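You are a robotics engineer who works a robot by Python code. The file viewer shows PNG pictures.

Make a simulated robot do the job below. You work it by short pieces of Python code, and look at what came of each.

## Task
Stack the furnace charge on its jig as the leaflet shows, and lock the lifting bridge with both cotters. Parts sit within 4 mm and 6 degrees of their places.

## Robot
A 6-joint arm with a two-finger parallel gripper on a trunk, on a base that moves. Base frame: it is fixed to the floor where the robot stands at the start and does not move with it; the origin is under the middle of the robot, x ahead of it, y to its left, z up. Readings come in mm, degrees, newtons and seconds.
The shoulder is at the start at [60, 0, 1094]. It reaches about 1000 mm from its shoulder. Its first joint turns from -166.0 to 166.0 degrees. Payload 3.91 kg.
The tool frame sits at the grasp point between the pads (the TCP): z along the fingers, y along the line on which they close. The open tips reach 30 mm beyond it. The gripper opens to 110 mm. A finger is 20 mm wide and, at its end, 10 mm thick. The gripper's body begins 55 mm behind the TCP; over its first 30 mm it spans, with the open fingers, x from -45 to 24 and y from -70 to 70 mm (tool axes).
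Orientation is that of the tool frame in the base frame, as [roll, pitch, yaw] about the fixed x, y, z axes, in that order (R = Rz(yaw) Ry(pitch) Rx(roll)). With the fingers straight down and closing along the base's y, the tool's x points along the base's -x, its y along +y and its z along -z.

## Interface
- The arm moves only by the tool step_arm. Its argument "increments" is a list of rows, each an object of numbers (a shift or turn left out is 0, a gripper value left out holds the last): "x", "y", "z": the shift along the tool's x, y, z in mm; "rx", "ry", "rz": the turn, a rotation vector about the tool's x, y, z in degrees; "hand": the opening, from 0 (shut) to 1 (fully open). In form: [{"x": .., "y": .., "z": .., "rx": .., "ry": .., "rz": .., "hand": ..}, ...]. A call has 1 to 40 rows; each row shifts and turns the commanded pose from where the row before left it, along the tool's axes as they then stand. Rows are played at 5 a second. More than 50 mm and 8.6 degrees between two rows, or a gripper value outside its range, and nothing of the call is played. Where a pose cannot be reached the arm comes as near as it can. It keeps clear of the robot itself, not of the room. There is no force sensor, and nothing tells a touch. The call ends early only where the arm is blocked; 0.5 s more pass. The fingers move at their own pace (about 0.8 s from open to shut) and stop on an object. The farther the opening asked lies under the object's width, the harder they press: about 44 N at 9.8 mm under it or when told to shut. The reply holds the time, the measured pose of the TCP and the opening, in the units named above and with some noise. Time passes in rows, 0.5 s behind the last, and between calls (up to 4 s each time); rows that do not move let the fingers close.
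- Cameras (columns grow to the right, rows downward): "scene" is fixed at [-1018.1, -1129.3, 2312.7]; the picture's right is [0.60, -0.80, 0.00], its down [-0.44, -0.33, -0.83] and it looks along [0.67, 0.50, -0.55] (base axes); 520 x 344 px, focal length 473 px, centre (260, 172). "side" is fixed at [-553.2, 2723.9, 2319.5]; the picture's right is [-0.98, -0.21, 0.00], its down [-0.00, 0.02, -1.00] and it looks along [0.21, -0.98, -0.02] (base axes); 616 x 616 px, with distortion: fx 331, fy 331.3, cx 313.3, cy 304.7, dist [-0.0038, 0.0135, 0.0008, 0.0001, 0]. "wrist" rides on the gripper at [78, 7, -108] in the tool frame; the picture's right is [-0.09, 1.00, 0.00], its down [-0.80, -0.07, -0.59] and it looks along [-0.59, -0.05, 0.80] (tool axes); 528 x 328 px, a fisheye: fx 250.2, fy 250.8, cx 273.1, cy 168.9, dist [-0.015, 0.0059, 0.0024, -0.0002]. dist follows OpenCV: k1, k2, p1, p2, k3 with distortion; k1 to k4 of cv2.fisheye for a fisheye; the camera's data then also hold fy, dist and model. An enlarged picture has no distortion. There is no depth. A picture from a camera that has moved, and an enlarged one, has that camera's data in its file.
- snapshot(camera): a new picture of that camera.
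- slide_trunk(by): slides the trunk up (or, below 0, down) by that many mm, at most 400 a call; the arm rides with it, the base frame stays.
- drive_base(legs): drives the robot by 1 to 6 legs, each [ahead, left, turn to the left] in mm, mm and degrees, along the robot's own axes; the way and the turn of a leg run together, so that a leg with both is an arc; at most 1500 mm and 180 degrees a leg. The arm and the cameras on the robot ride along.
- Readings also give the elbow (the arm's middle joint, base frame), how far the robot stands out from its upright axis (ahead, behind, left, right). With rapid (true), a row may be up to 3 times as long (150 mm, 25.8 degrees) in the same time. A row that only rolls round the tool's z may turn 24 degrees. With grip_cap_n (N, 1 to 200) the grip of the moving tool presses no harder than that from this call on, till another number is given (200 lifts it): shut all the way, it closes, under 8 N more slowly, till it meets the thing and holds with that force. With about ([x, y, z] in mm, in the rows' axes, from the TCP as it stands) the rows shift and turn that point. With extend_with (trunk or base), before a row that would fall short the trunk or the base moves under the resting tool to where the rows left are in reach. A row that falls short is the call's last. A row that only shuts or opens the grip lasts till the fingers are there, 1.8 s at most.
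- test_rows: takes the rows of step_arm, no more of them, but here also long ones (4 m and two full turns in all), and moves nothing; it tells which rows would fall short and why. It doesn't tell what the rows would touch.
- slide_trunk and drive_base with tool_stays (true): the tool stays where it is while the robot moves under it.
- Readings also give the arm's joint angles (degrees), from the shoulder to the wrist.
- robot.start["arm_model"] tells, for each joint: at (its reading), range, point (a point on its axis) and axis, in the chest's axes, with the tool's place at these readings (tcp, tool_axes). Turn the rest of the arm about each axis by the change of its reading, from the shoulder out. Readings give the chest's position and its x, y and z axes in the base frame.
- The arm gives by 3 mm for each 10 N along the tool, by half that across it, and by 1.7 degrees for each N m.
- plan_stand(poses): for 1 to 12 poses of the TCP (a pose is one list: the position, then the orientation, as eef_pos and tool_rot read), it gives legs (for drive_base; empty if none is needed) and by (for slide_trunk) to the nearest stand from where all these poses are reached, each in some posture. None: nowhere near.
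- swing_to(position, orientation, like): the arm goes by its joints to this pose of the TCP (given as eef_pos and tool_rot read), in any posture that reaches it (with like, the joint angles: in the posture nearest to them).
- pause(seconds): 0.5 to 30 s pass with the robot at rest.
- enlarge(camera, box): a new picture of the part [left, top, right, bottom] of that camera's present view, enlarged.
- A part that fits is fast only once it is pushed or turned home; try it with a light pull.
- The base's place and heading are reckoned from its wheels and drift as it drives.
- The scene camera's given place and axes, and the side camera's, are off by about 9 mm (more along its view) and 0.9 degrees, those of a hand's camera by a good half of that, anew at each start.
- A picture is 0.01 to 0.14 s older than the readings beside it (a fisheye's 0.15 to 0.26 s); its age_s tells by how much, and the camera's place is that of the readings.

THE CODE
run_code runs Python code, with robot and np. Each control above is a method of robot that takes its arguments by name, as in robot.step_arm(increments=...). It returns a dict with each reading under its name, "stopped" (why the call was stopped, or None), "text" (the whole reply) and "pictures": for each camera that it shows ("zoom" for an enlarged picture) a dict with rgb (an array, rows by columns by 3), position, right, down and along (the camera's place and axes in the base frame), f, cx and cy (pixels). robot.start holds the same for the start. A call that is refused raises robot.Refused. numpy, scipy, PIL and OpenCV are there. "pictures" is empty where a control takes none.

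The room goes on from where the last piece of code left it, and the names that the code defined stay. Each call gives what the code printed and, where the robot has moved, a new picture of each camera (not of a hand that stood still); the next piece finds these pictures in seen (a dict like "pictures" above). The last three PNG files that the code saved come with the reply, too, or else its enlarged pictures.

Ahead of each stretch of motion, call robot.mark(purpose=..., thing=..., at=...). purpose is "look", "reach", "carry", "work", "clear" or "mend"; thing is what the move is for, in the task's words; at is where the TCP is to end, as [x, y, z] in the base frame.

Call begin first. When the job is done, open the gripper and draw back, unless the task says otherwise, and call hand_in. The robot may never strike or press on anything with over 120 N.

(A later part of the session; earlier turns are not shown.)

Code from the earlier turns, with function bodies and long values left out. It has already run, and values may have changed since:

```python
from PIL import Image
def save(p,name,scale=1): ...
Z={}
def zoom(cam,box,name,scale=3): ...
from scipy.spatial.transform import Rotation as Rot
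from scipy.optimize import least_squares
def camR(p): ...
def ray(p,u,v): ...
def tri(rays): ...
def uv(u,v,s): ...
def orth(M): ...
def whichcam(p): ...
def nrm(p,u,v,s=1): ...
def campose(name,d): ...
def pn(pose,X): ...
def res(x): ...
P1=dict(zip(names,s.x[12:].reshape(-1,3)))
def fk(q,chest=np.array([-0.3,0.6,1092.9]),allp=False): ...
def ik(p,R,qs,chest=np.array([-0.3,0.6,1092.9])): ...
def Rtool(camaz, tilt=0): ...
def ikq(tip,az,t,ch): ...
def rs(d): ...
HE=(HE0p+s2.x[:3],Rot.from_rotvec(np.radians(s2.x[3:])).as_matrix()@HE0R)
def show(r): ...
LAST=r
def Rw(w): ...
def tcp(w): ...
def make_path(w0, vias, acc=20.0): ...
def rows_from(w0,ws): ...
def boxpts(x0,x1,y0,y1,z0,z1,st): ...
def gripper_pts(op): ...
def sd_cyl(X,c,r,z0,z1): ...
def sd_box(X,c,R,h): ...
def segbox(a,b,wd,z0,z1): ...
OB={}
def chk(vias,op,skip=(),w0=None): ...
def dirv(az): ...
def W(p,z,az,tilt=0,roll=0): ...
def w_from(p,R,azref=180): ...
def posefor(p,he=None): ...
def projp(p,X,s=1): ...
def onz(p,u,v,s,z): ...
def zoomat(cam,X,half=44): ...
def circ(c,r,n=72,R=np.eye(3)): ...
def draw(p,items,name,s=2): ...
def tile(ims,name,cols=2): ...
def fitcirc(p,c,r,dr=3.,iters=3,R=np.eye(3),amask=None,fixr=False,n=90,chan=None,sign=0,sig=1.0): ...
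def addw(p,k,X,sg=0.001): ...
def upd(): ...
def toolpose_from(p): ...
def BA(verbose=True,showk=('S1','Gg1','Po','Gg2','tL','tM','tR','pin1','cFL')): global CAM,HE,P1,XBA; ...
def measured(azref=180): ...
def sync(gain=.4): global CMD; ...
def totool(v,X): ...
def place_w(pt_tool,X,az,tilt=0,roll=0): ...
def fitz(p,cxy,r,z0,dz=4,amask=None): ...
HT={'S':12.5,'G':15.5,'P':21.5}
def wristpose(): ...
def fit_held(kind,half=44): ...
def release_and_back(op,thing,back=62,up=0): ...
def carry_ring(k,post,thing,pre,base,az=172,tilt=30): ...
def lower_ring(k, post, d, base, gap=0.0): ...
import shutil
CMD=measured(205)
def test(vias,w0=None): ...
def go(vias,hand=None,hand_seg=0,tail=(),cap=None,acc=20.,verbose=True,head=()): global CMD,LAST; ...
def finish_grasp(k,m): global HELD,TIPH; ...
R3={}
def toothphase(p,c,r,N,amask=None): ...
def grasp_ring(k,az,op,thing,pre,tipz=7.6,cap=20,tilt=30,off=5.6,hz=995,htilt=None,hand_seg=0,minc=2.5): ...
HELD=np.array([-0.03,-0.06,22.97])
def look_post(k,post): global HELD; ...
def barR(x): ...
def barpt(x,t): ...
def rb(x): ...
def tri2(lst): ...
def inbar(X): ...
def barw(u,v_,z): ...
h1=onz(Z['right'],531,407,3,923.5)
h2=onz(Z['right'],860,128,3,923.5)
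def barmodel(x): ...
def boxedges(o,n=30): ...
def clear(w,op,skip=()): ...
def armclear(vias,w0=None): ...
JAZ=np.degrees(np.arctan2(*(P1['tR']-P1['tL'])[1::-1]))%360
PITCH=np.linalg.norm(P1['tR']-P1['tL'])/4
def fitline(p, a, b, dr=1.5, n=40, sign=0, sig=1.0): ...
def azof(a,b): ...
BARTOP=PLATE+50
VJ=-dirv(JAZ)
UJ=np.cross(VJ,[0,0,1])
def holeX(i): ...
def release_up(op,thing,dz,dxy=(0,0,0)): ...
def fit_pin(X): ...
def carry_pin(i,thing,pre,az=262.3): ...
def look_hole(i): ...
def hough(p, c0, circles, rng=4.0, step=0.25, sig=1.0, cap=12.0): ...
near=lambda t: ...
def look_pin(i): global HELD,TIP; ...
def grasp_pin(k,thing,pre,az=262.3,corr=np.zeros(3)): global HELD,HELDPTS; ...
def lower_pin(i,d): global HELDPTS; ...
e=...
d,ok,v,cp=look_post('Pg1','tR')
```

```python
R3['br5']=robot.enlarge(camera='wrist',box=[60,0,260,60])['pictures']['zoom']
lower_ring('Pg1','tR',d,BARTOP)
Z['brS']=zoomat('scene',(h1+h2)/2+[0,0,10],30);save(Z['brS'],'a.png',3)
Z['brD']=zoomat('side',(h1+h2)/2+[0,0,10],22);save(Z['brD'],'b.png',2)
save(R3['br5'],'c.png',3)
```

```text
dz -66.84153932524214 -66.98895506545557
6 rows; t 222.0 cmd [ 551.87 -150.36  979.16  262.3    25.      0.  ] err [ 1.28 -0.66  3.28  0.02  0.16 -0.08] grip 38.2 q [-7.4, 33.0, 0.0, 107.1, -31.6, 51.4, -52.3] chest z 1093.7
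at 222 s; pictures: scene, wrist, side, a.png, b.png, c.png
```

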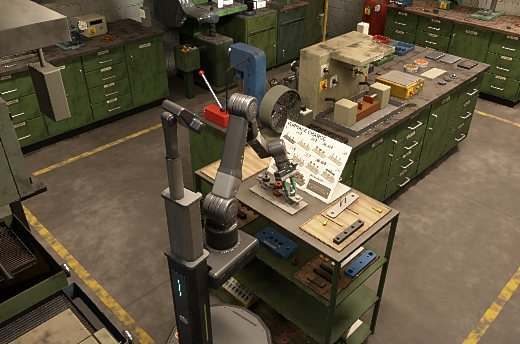

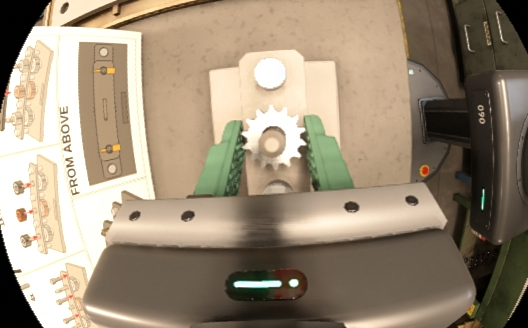

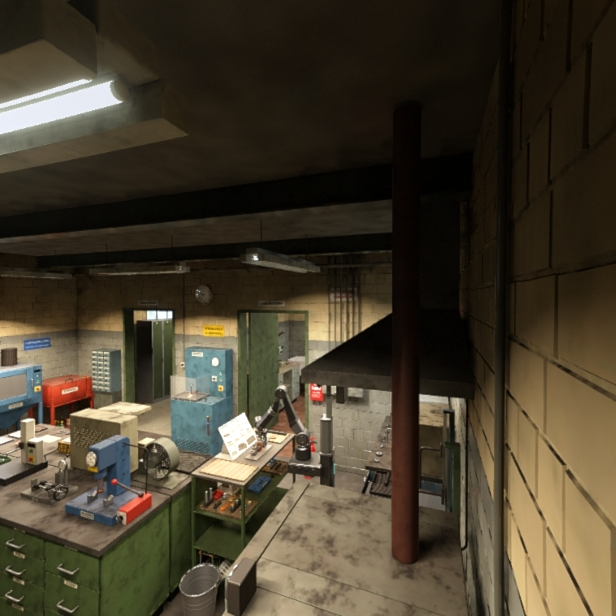

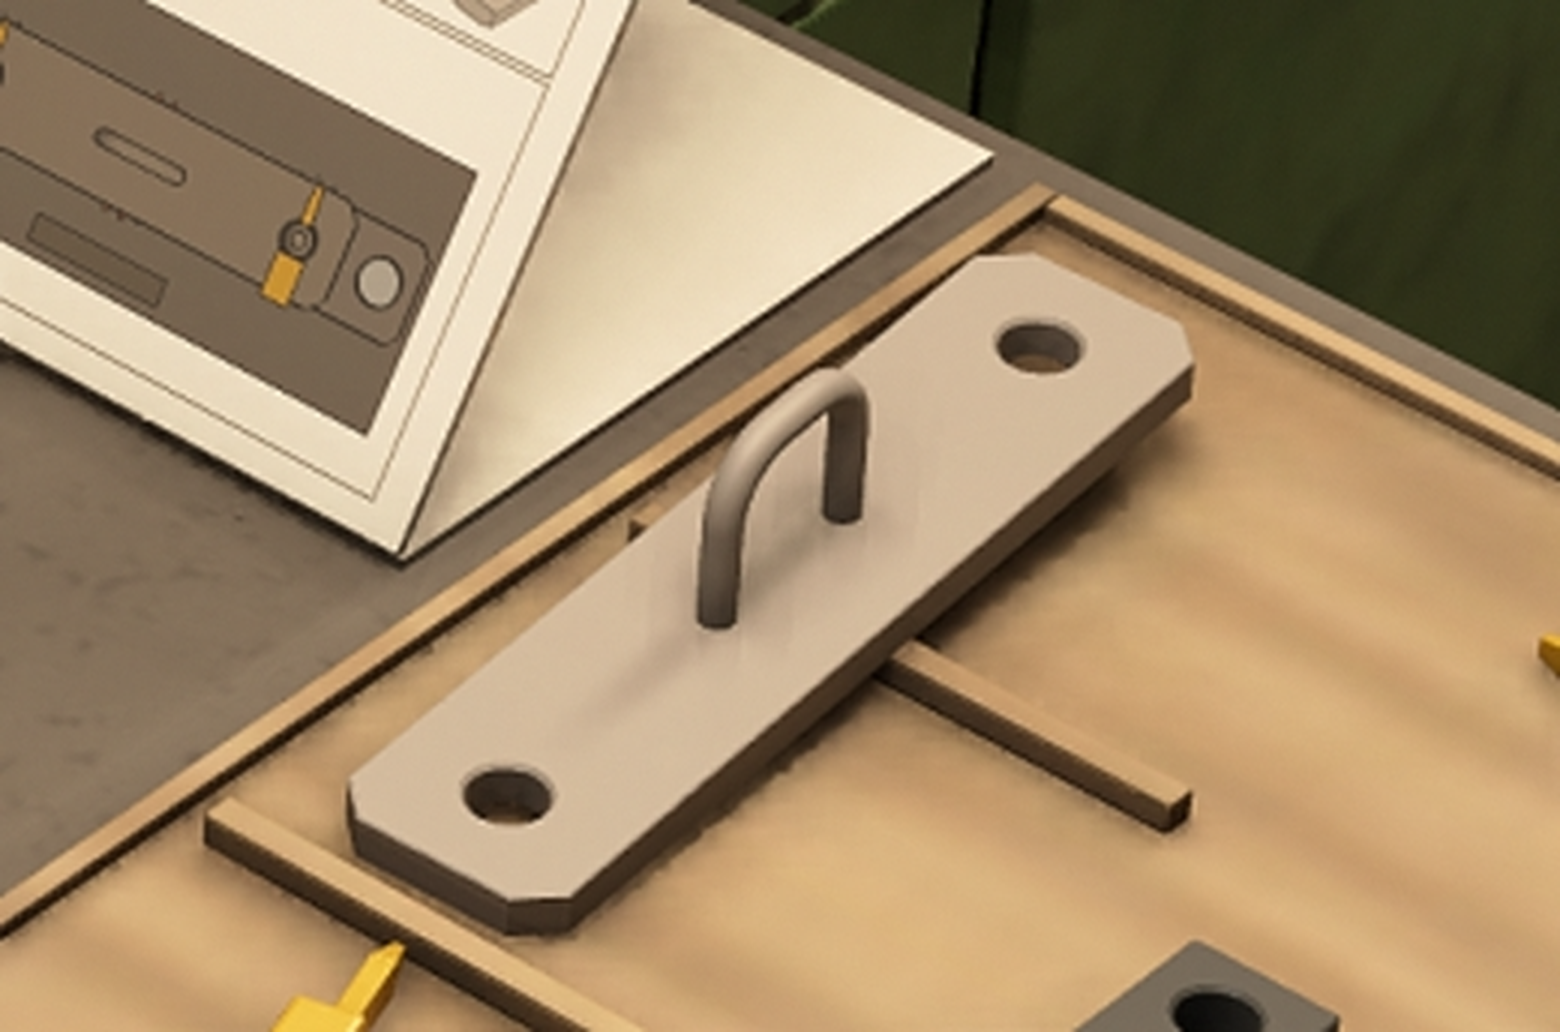

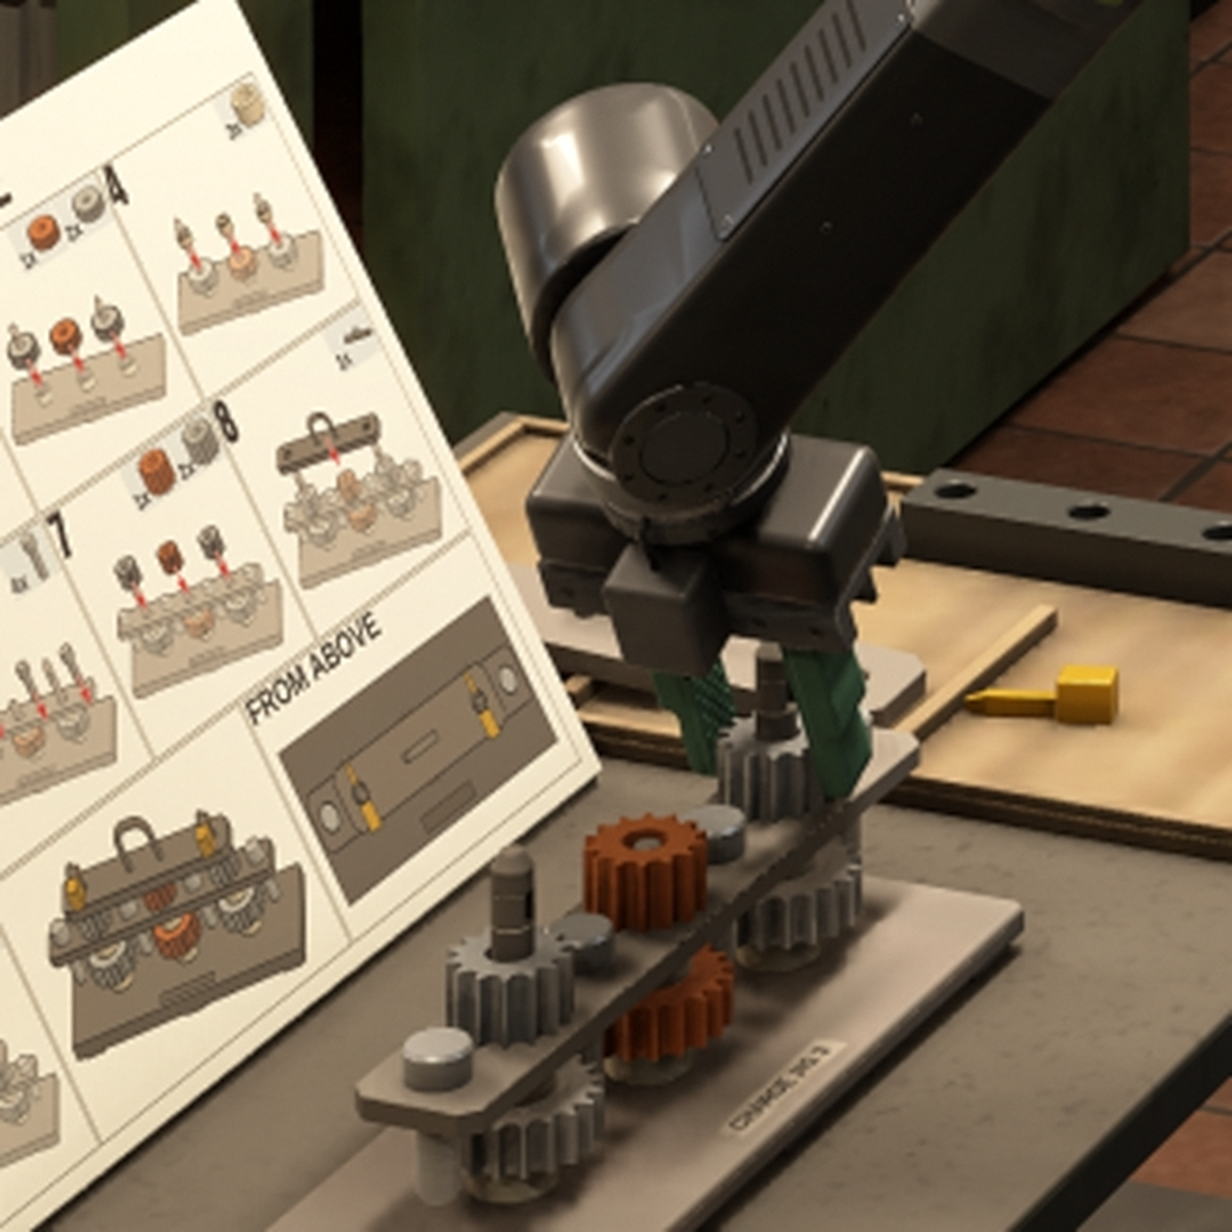

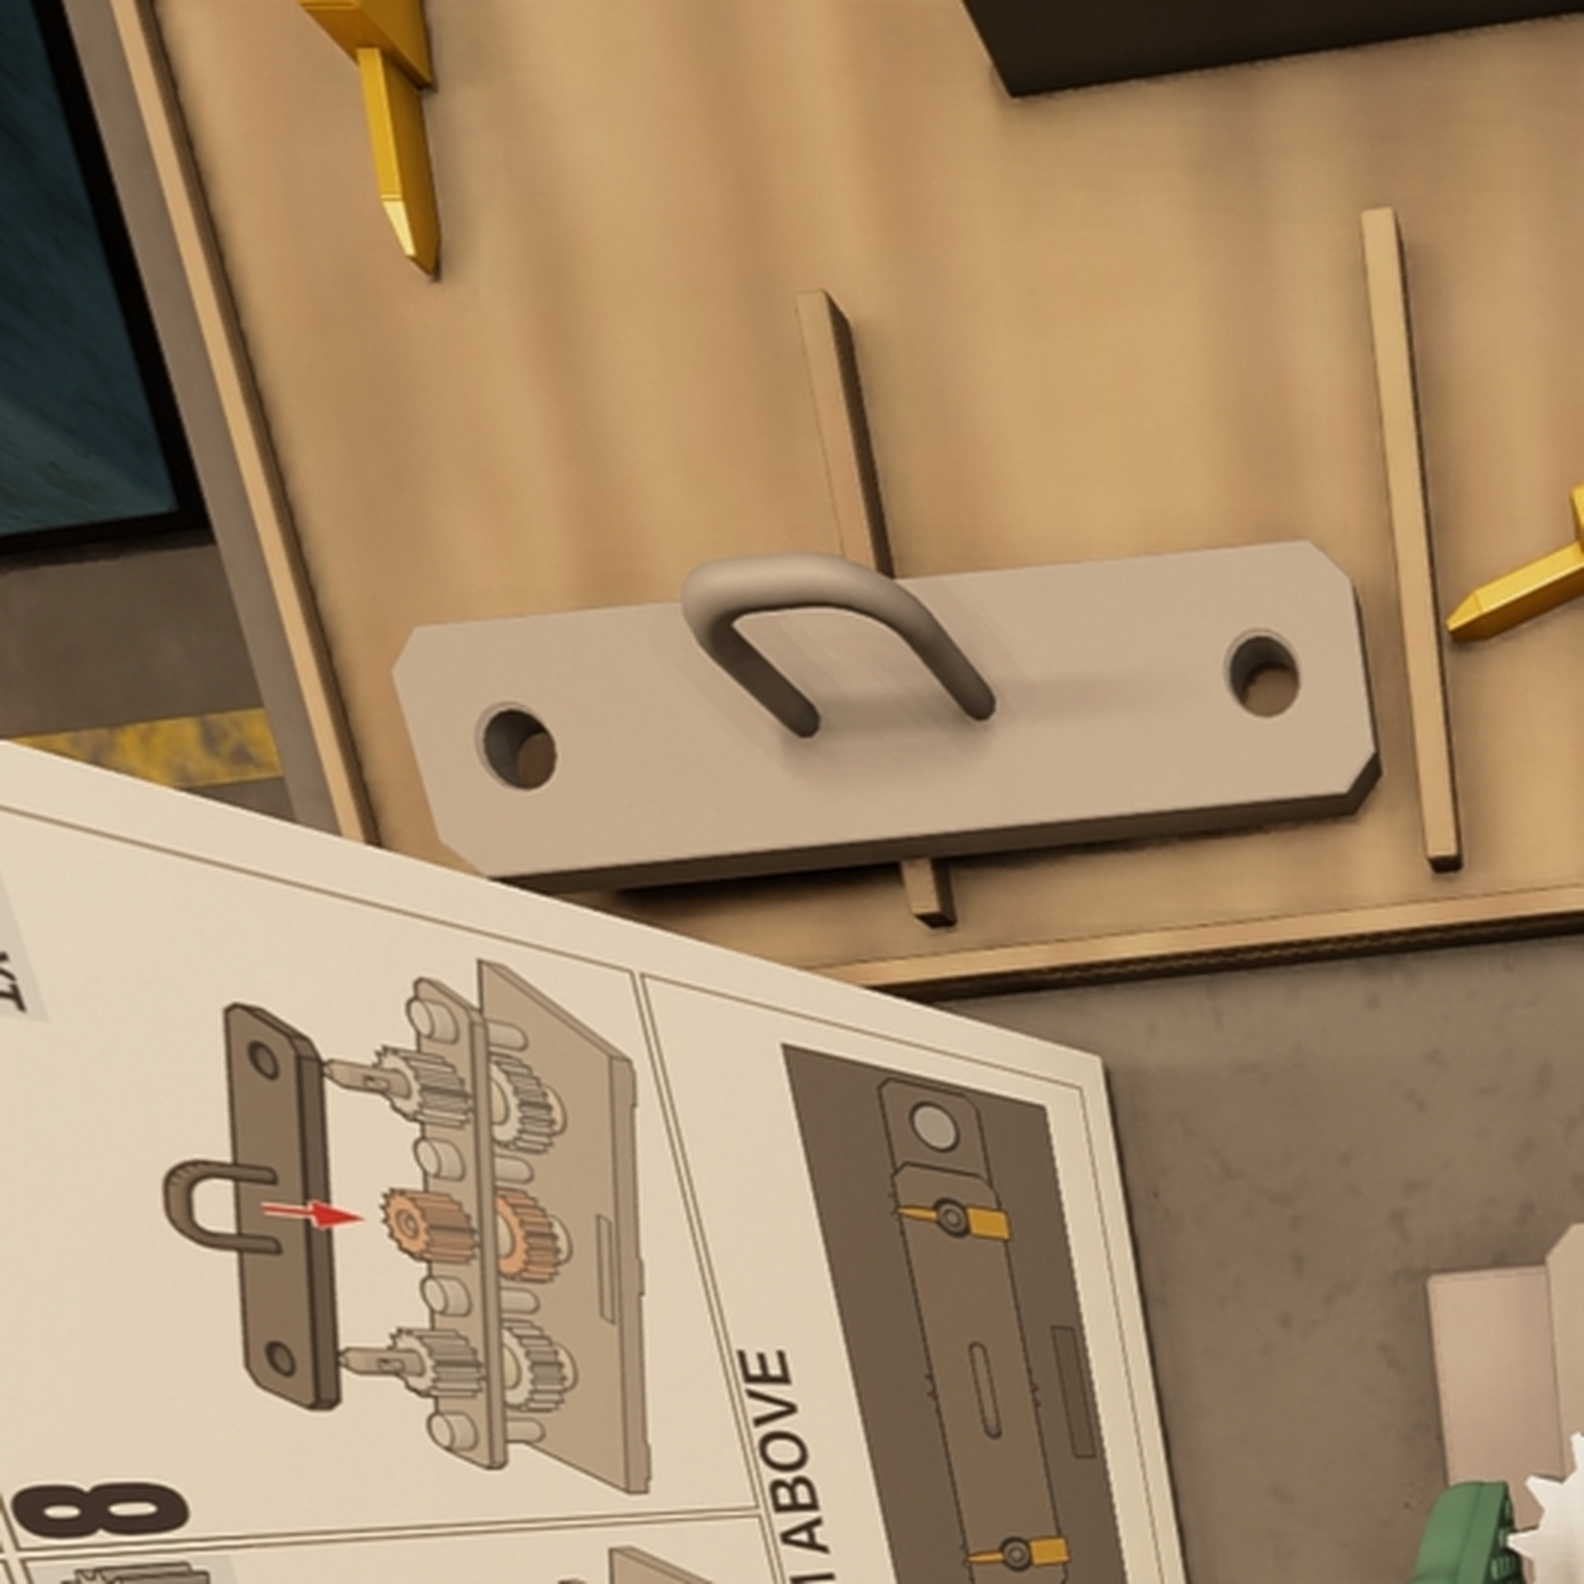

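```python
ob=[(Z['brS'],3,(509,795),('h',-1)),(Z['brS'],3,(1041,346),('h',1)),(R3['br5'],3,(1262,672),('h',-1)),(R3['br5'],3,(516,746),('h',1)),(R3['br2'],2,(449,261),('h',-1))]
for q,c_ in [((349,780),(-1,1,0,0)),((356,822),(-1,1,1,0)),((510,901),(-1,-1,1,0)),((571,897),(-1,-1,0,0)),((974,256),(1,1,0,0)),((1033,255),(1,1,1,0)),((1182,324),(1,-1,1,0)),((1195,362),(1,-1,0,0)),((509,933),(-1,-1,1,1)),((569,932),(-1,-1,0,1)),((1190,400),(1,-1,0,1))]: ob.append((Z['brS'],3,q,('c',)+c_))
for q,c_ in [((1309,541),(-1,-1,0,0)),((1351,578),(-1,-1,1,0)),((1372,751),(-1,1,1,0)),((1346,792),(-1,1,0,0)),((416,628),(1,-1,0,0)),((392,668),(1,-1,1,0)),((441,840),(1,1,1,0)),((1381,772),(-1,1,1,1)),((1354,815),(-1,1,0,1))]: ob.append((R3['br5'],3,q,('c',)+c_))
for q,c_ in [((279,152),(-1,-1,0,0)),((343,65),(-1,-1,1,0)),((598,33),(-1,1,1,0)),((643,103),(-1,1,0,0)),((248,159),(-1,-1,0,1)),((311,74),(-1,-1,1,1))]: ob.append((R3['br2'],2,q,('c',)+c_))
def rb(x):
    r=[]
    for p,s_,q,t in ob:
        X=barpt(x,t);sh=x[11:14] if p is R3['br5'] else (x[14:17] if p is R3['br2'] else (x[17:20] if p is Z['brS'] else 0));o=posefor(p)[0]
        r.append((projp(p,X+sh,s_)-q)/s_/p['f']*np.linalg.norm(X-o)/.4)
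    return np.r_[np.concatenate(r),x[11:17]/.7,x[17:20]/.5]
sb=least_squares(rb,np.r_[692,-357,929,-3,-3,0,84.5,108,25,8,10,np.zeros(9)],loss='soft_l1');BR=sb.x;print(BR,sb.cost,np.abs(sb.fun).max())
Rbr=barR(BR)
def inbr(X): return Rbr.T@(np.asarray(X)-BR[:3])
print('batten2',[inbr(onz(R3['br5'],*q,3,919)) for q in[(902,865),(930,860),(916,912),(945,908),(797,295),(824,290)]])
print('handle',inbr(tri2([(Z['brS'],3,(717,619)),(R3['br5'],3,(982,703))])[0]),inbr(tri2([(Z['brS'],3,(778,420)),(R3['br5'],3,(790,580))])[0]))
ce=[onz(R3['br5'],1100,1055,3,911),onz(Z['brS'],402,556,3,911)];print('leaflet corner',ce,P1['lfBR'],P1['lfTR'])
a,b,c_,d_=[P1[k] for k in('lfBL','lfBR','lfTL','lfTR')];e1=(a-b)/np.linalg.norm(a-b);e2=(c_-a);l2=np.linalg.norm(e2);e2=e2-e1*(e1@e2);e2/=np.linalg.norm(e2)
OB['leaflet']=('box',(a+b+c_+d_)/4,np.c_[e1,e2,np.cross(e1,e2)],np.array([np.linalg.norm(a-b)/2+1,l2/2+1,3]))
OB['bridge']=('box',BR[:3]-5*Rbr[:,2],Rbr,np.array([BR[7],BR[8],5]));OB['handle']=('box',BR[:3]+19*Rbr[:,2],Rbr,np.array([24,4,19]))
OB['batten2']=segbox(onz(R3['br5'],810,292,3,919),onz(R3['br5'],930,910,3,919),6,910,919)
for t in(-3,-10,-15,-20):
    w=W(BR[:3]-2*Rbr[:,0],923.5,180+BR[3],t);print(t,clear(w,64,('bridge',)),clear(w,64,('bridge','batten2')),clear(w,64,[k for k in OB if k!='leaflet']))
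```

```text
[ 691.12 -358.65  928.34   -6.03   -4.09    0.11   85.12  107.66   24.84    7.87    8.58    0.03   -0.39   -2.12   -0.23   -0.15   -0.03    0.1     0.28
    0.48] 17.762014753090533 3.5317486215674636
batten2 [array([  9.02,  26.31, -10.06]), array([ 1.95, 26.1 , -9.55]), array([  8.04,  36.52, -10.01]), array([ 0.73, 36.54, -9.48]), array([  5.37, -84.36,  -9.58]), array([ -0.86, -84.41,  -9.14])]
handle [-20.55   0.65   0.16] [-4.24  1.2  37.38]
leaflet corner [array([ 672.47, -286.71,  911.  ]), array([ 672.5 , -290.02,  911.  ])] [ 673.73 -289.22  909.89] [ 822.15 -308.12 1168.18]
-3 (-2.5, 'leaflet') (-2.5, 'leaflet') (-2.5, 'leaflet')
-10 (4.6, 'leaflet') (4.6, 'leaflet') (4.6, 'leaflet')
-15 (5.2, 'batten2') (12.7, 'leaflet') (12.7, 'leaflet')
-20 (5.3, 'batten2') (15.5, 'leaflet') (15.5, 'leaflet')
at 222 s; pictures: none, as the robot has not moved
```

```python
release_and_back(54,'second grey pinion',back=50,up=12)
sync(.6)
AZR=180+BR[3];gb=BR[:3]-3*Rbr[:,0];wg=W(gb,921,AZR,-20);ax=Rw(wg)[:,2];wh=wg.copy();wh[:3]-=42*ax
vias=[(W(gb-75*Rbr[:,0]+10*VJ,1035,185,-14),70,44),(wh,0,32)]
assert chk(vias,60)>8 and armclear(vias+[(wg,0,14)])>15
robot.mark(purpose='reach',thing='lifting bridge',at=tcp(wg)[0].round().tolist())
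m=go(vias,hand=60,tail=[{}])
def brmodel(x):
    R=barR(x);its=[circ(barpt(x,('h',i)),8.9,24,R) for i in(-1,1)]
    for sy in(-1,1): its.append(x[:3]+np.c_[np.linspace(-99,99,50),np.full(50,sy*x[8]),np.zeros(50)]@R.T)
    return its
vb=robot.enlarge(camera='wrist',box=[170,0,380,150])['pictures']['zoom'];draw(vb,brmodel(BR),'a.png',2)
X=barpt(BR,('h',-1));vv=robot.enlarge(camera='wrist',box=[215,0,315,50])['pictures']['zoom'];c,r_,e=fitcirc(vv,X-.9*Rbr[:,2],7.9,2.5,R=Rbr,sign=1,iters=4);print(inbr(c),r_,e);draw(vv,[circ(c,r_,36,Rbr)],'b.png',1)
vs=zoomat('scene',P1['tM']-[0,0,20],43);Z['stack']=vs;draw(vs,[circ(np.r_[P1[k][:2],BARTOP+22],7.7,24) for k in('tL','tM','tR')]+[circ(holeX(i)+[0,0,11.7],10,24) for i in(-3,-1,1,3)],'c.png',3)
```

```text
5 rows; t 223.9 cmd [ 555.11 -129.58 1037.44  262.31   25.05   -0.02] err [ 0.26  1.56 -0.99 -0.05  0.13  0.06] grip 54.0 q [-10.8, 27.3, 0.0, 103.3, -27.4, 60.9, -55.5] chest z 1093.5
min clearance (9.0, 'tR') rows 16
arm to leaflet 56
17 rows; t 228.5 cmd [ 673.86 -356.82  960.47  173.97  -20.      0.  ] err [ 0.14 -1.16 -0.38  0.21  0.02  0.15] grip 60.0 q [27.2, 44.4, 0.0, 79.6, 11.5, 37.7, -29.3] chest z 1094.4
[-83.72  -1.11  -0.9 ] 7.98909669990787 0.023016696161172412
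at 229 s; pictures: scene, wrist, side, a.png, b.png, c.png
```

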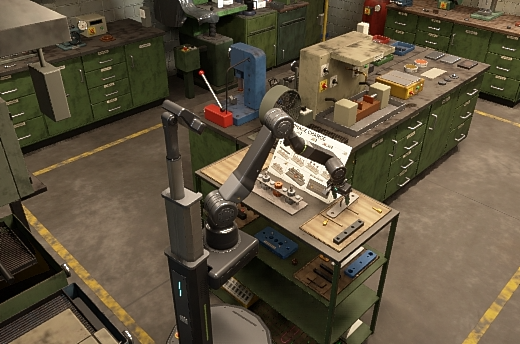

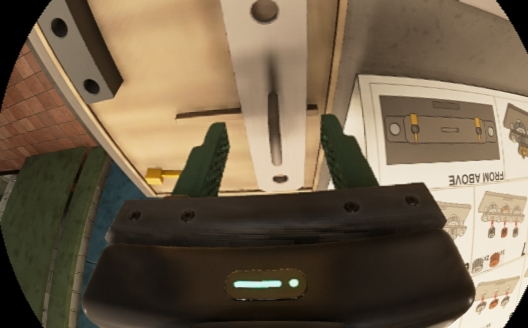

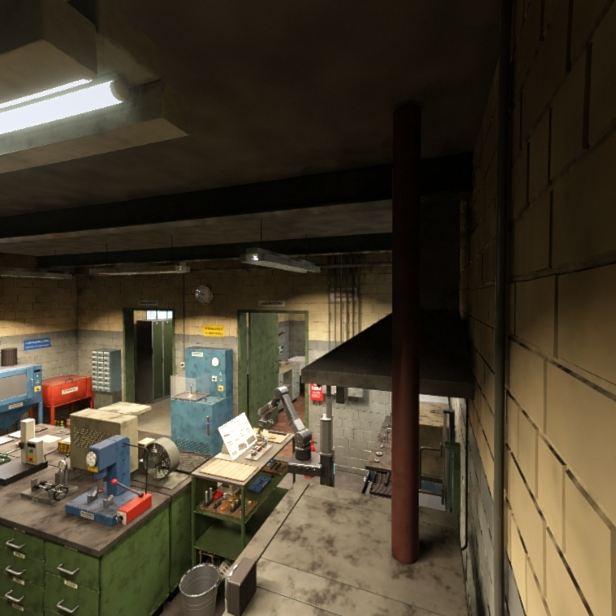

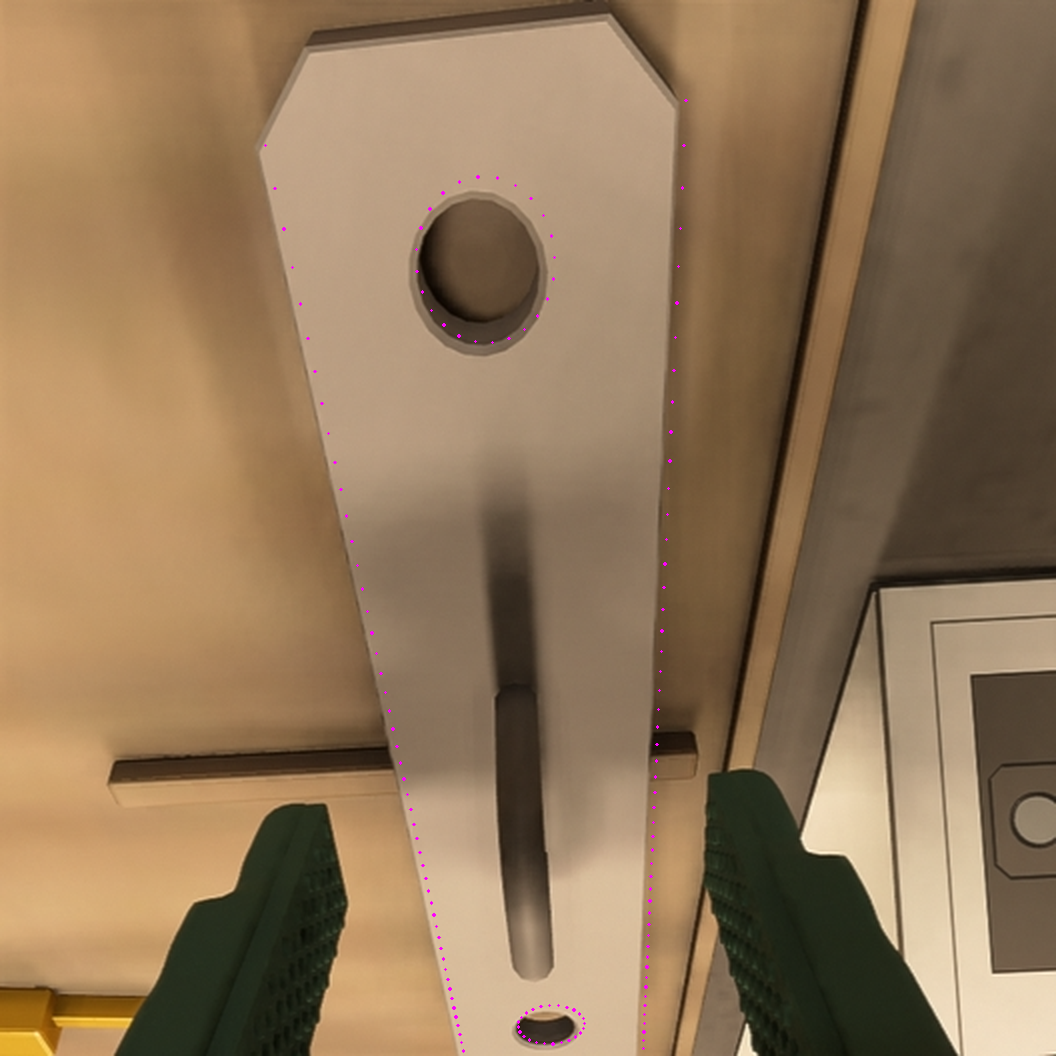

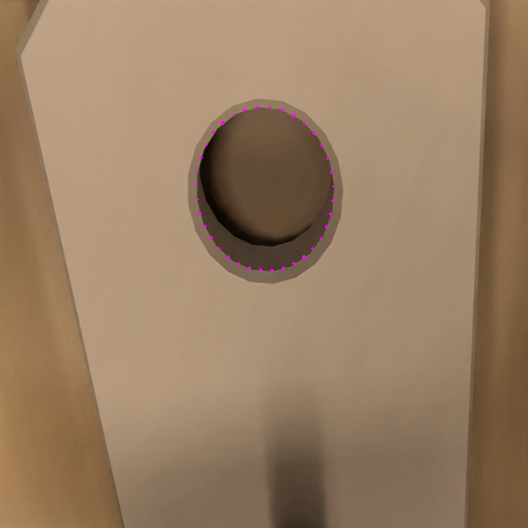

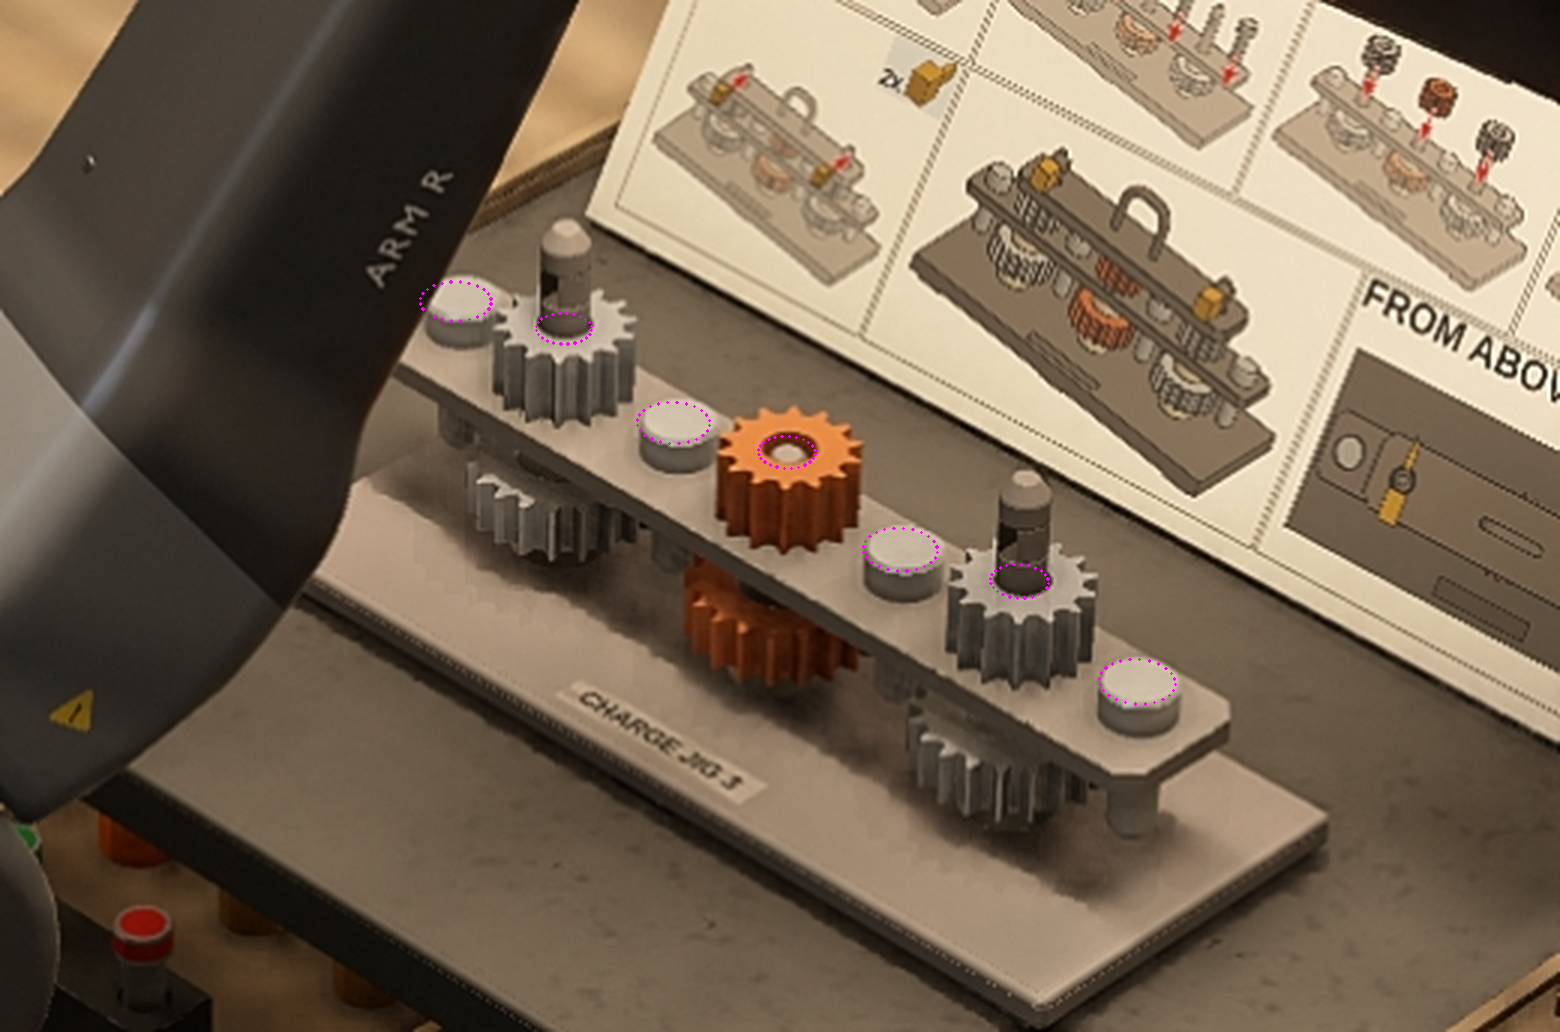

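```python
R3['cot2b']=zoomat('wrist',[762,-508,925],24)
cn=w_from(*wristpose(),AZR);rel=.9*Rbr[:,0]-1.1*Rbr[:,1];rel[2]=0
CMD[:2]=cn[:2]-rel[:2];CMD[2]=(CMD[2]+measured()[2])/2;print(CMD)
wm=wg.copy();wm[:3]-=18*ax
m=go([(wm,0,22),(wg,0,12)],tail=[{},{'hand':0},{}],cap=200)
tp,R=wristpose()
vb=robot.enlarge(camera='wrist',box=[170,0,380,150])['pictures']['zoom'];draw(vb,brmodel(BR),'a.png',2)
X=barpt(BR,('h',-1));vv=robot.enlarge(camera='wrist',box=[205,0,325,12])['pictures']['zoom'];c,r_,e=fitcirc(vv,X-.9*Rbr[:,2],7.9,2.5,R=Rbr,sign=1,iters=4);print(inbr(c),r_,e);draw(vv,[circ(c,r_,36,Rbr)],'b.png',1)
vs=zoomat('scene',BR[:3]+[0,0,20],36);draw(vs,brmodel(BR),'c.png',2)
```

```text
[ 673.73 -357.16  960.28  173.97  -20.      0.  ]
7 rows; t 231.0 cmd [ 688.14 -358.33  921.    173.97  -20.      0.  ] err [ 0.17 -2.16 -0.39  0.33  0.17  0.09] grip 49.9 q [26.6, 49.5, 0.0, 77.8, 12.2, 34.6, -29.7] chest z 1094.4
[-84.4   -1.86  -0.9 ] 8.42499279969369 0.1332756737708397
at 231 s; pictures: scene, wrist, side, a.png, b.png, c.png
```

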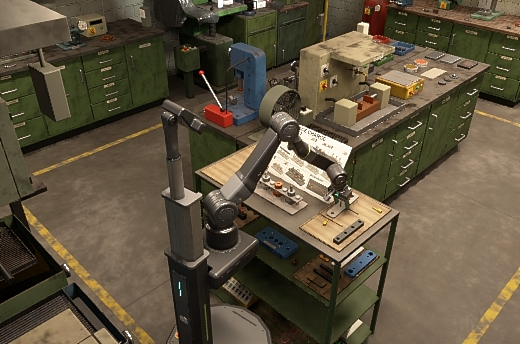

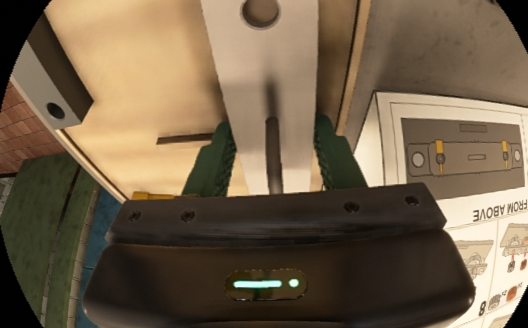

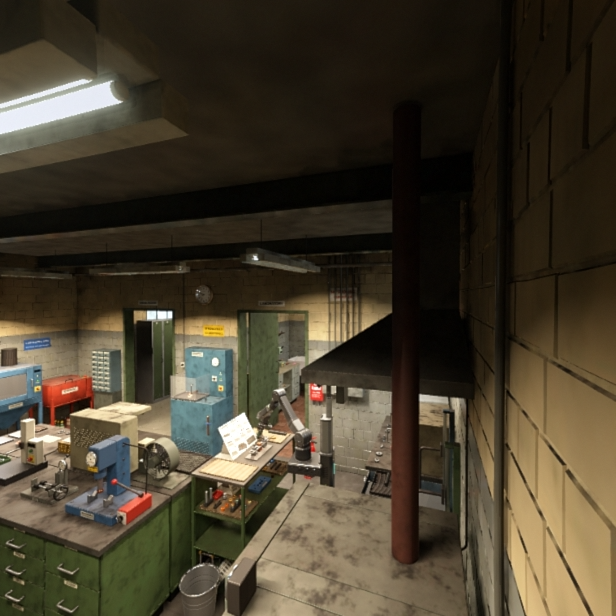

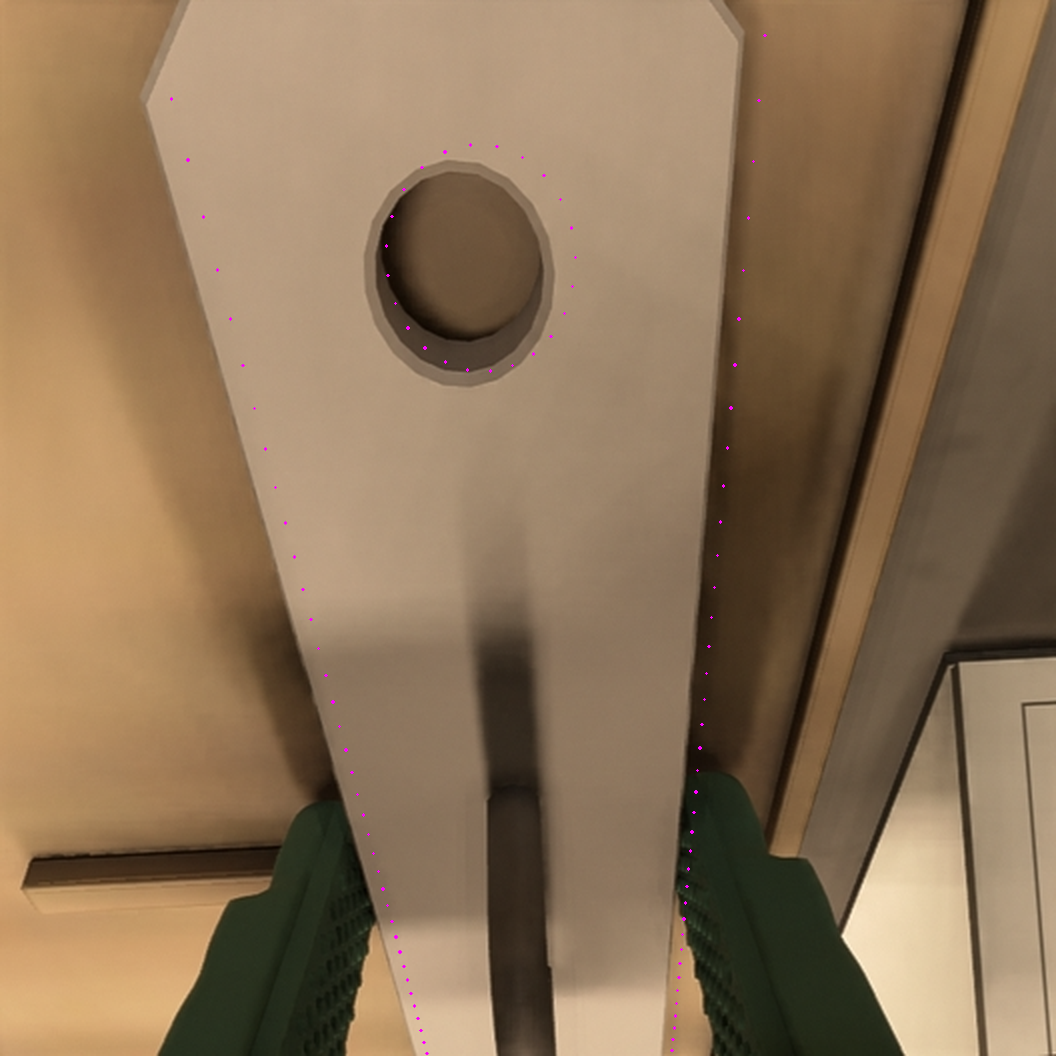

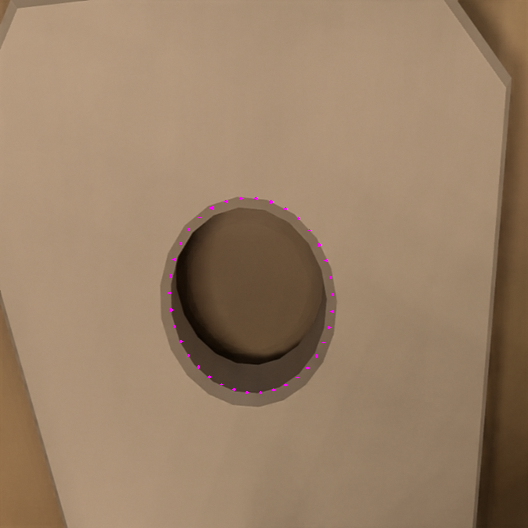

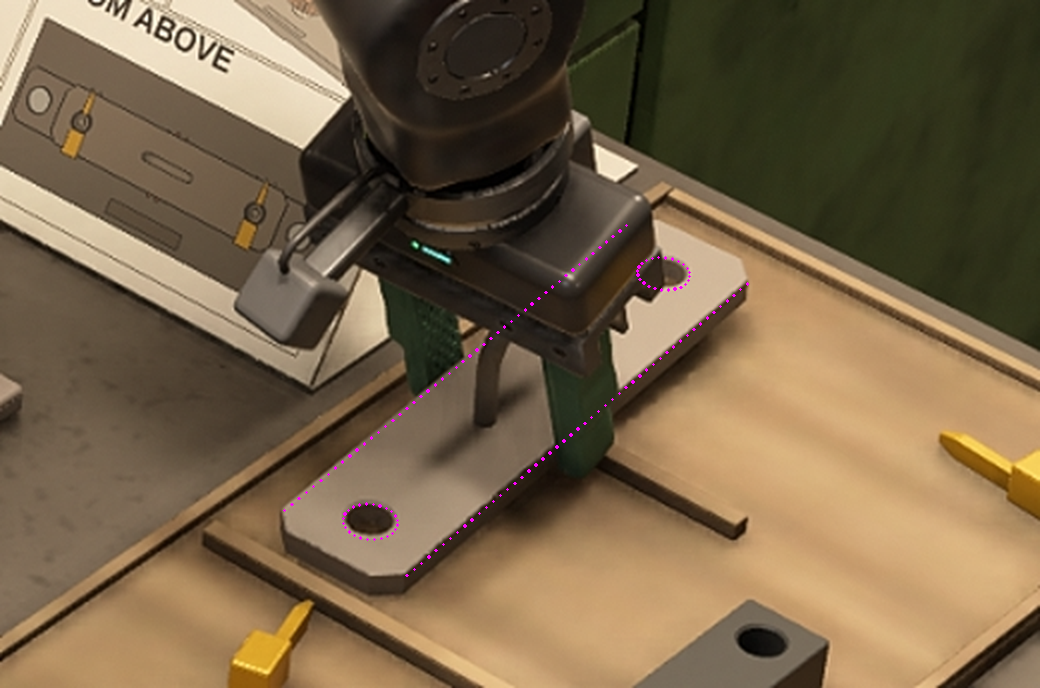

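```python
c0=X+Rbr@[1.1,-2.1,0]
c1,r1,e1=fitcirc(vv,c0-.9*Rbr[:,2],7.9,.45,R=Rbr,iters=3);c2,r2,e2=fitcirc(vv,c0,8.9,.45,R=Rbr,iters=3);print(inbr(c1),r1,e1,inbr(c2),r2,e2)
ed=[]
for sy in(-1,1):
    a,b,e=fitline(vb,BR[:3]+Rbr@[-95,sy*25-2.1,-.4],BR[:3]+Rbr@[-15,sy*25-1.9,-.4],1.2);ed.append((inbr(a),inbr(b)));print(ed[-1],e)
mid=[(ed[0][i]+ed[1][i])/2 for i in(0,1)];dyaw=np.arctan2(mid[1][1]-mid[0][1],80);print('dyaw',np.degrees(dyaw),'width',ed[1][0][1]-ed[0][0][1],ed[1][1][1]-ed[0][1][1])
Rb_w=Rbr@Rot.from_euler('z',dyaw).as_matrix();BRR=R.T@Rb_w   # bridge axes in the tool frame
BH=totool(vv,c2);BC=BH+2*PITCH*BRR[:,0];print('near hole',BH,'centre',BC,BRR)
def w_for_bridge(BRR,pt_tool,X,az):
    Rt=np.c_[-dirv(az),np.cross([0,0,1],-dirv(az)),[0,0,1]]@BRR.T;return w_from(np.asarray(X)-Rt@pt_tool,Rt,az)
HELDPTS=BC+boxpts(-108,108,-25,25,-9.5,0,6)@BRR.T
OB.pop('bridge');OB.pop('handle')
for k in('Pg2_set','Po_set','Pg1_set'):
    o=OB[k];OB[k]=('cyl',P1[{'Pg2_set':'tL','Po_set':'tM','Pg1_set':'tR'}[k]],20,BARTOP,BARTOP+23)
hov=w_for_bridge(BRR,BC,np.r_[P1['tM'][:2],P1['tL'][2]+9.5+11],JAZ);print(hov)
sync(.5)
vias=[(W(CMD[:3]-22*Rbr[:,0]-3*VJ,985,CMD[3],-19),35,32),(W(P1['tR']-150*VJ-15*UJ,1058,195,-17),80,42),(W(hov,1058,hov[3],hov[4],hov[5]),16,42),(hov,0,25)]
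chk(vias,50,('batten2',));armclear(vias);print(test(vias))
```

```text
[-84.08  -2.21  -0.9 ] 8.043778822470504 0.022442409209995677 [-84.05  -2.21  -0.  ] 9.068030232731468 0.024061138103038004
(array([-95.  , -27.27,  -0.4 ]), array([-15.  , -27.44,  -0.4 ])) 0.036226496100517314
(array([-95.  ,  23.05,  -0.4 ]), array([-15.  ,  22.96,  -0.4 ])) 0.09122103097380213
dyaw -0.09352366835139105 width 50.31772836345061 50.3982906582332
near hole [75.94  0.26  0.91] centre [-5.43 -0.33 23.85] [[-0.96 -0.01 -0.27]
 [-0.01  1.   -0.  ]
 [ 0.27 -0.   -0.96]]
[ 564.59  -64.67 1039.35  262.71  -15.74    0.18]
min clearance (6.6, 'batten1') rows 18
arm to leaflet 65
every row is in reach
at 231 s; pictures: scene, wrist, side
```

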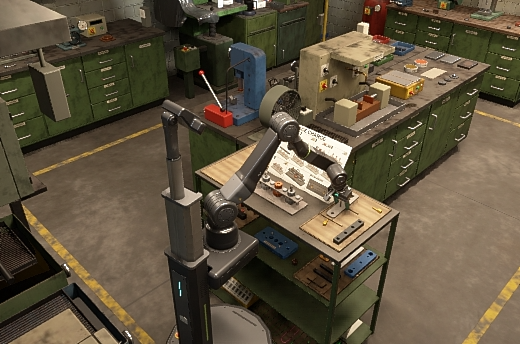

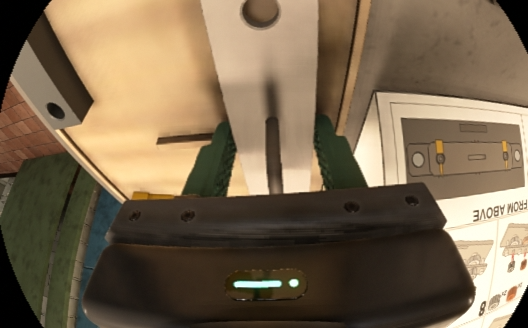

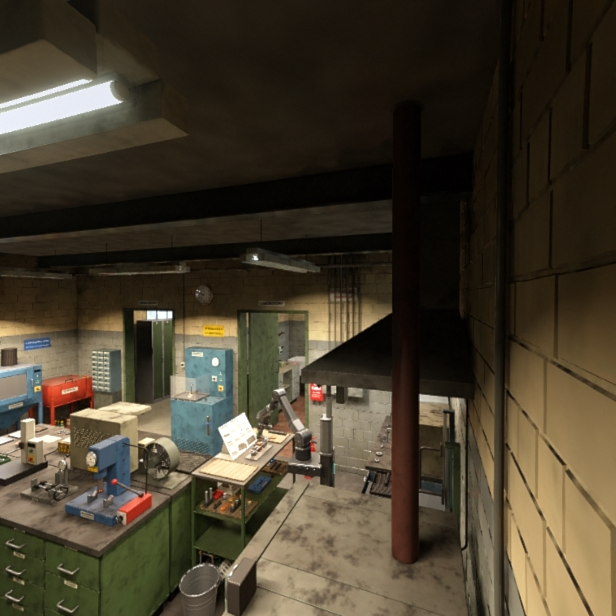

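```python
BH=HE[0]+(BH-HE[0])*.994;BC=BH+2*PITCH*BRR[:,0]
hov=w_for_bridge(BRR,BC,np.r_[P1['tM'][:2],P1['tL'][2]+9.5+11],JAZ)
vias=[(W(CMD[:3]-14*Rbr[:,0]-3*VJ,985,CMD[3],-19),35,32),(W(P1['tR']-150*VJ-15*UJ,1058,195,-17),80,42),(W(hov,1058,hov[3],hov[4],hov[5]),16,42),(hov,0,25)]
assert chk(vias,50,('batten2',))>5
robot.mark(purpose='carry',thing='lifting bridge onto the two tall posts',at=tcp(w_for_bridge(BRR,BC,np.r_[P1['tM'][:2],BARTOP+32],JAZ))[0].round().tolist())
m=go(vias,tail=[{}],acc=16)
tp,R=wristpose();Rn=R@BRR
vb=robot.enlarge(camera='wrist',box=[130,0,420,190])['pictures']['zoom'];draw(vb,[circ(tp+R@BH,9,36,Rn),circ(P1['tR'],3.65,24)],'a.png',2)
vv=robot.enlarge(camera='wrist',box=[215,0,310,12])['pictures']['zoom'];draw(vv,[circ(tp+R@BH,9,36,Rn),circ(P1['tR'],3.65,24)],'b.png',2)
its=[circ(tp+R@(BC+s_*2*PITCH*BRR[:,0]),9,24,Rn) for s_ in(-1,1)]
vs=zoomat('scene',P1['tM']+[0,0,30],43);vs2=zoomat('side',P1['tM']+[0,0,30],26);tile([draw(vs,its,None,2),draw(vs2,its,None,1)],'c.png')
```

```text
min clearance (7.9, 'batten1') rows 18
19 rows; t 235.4 cmd [ 564.66  -64.48 1038.69  262.71  -15.74    0.18] err [ 1.7   1.4   0.88 -0.25 -0.04  0.03] grip 49.9 q [2.2, 24.0, 0.0, 95.8, 18.4, 59.6, -93.9] chest z 1093.7
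at 235 s; pictures: scene, wrist, side, a.png, b.png
```

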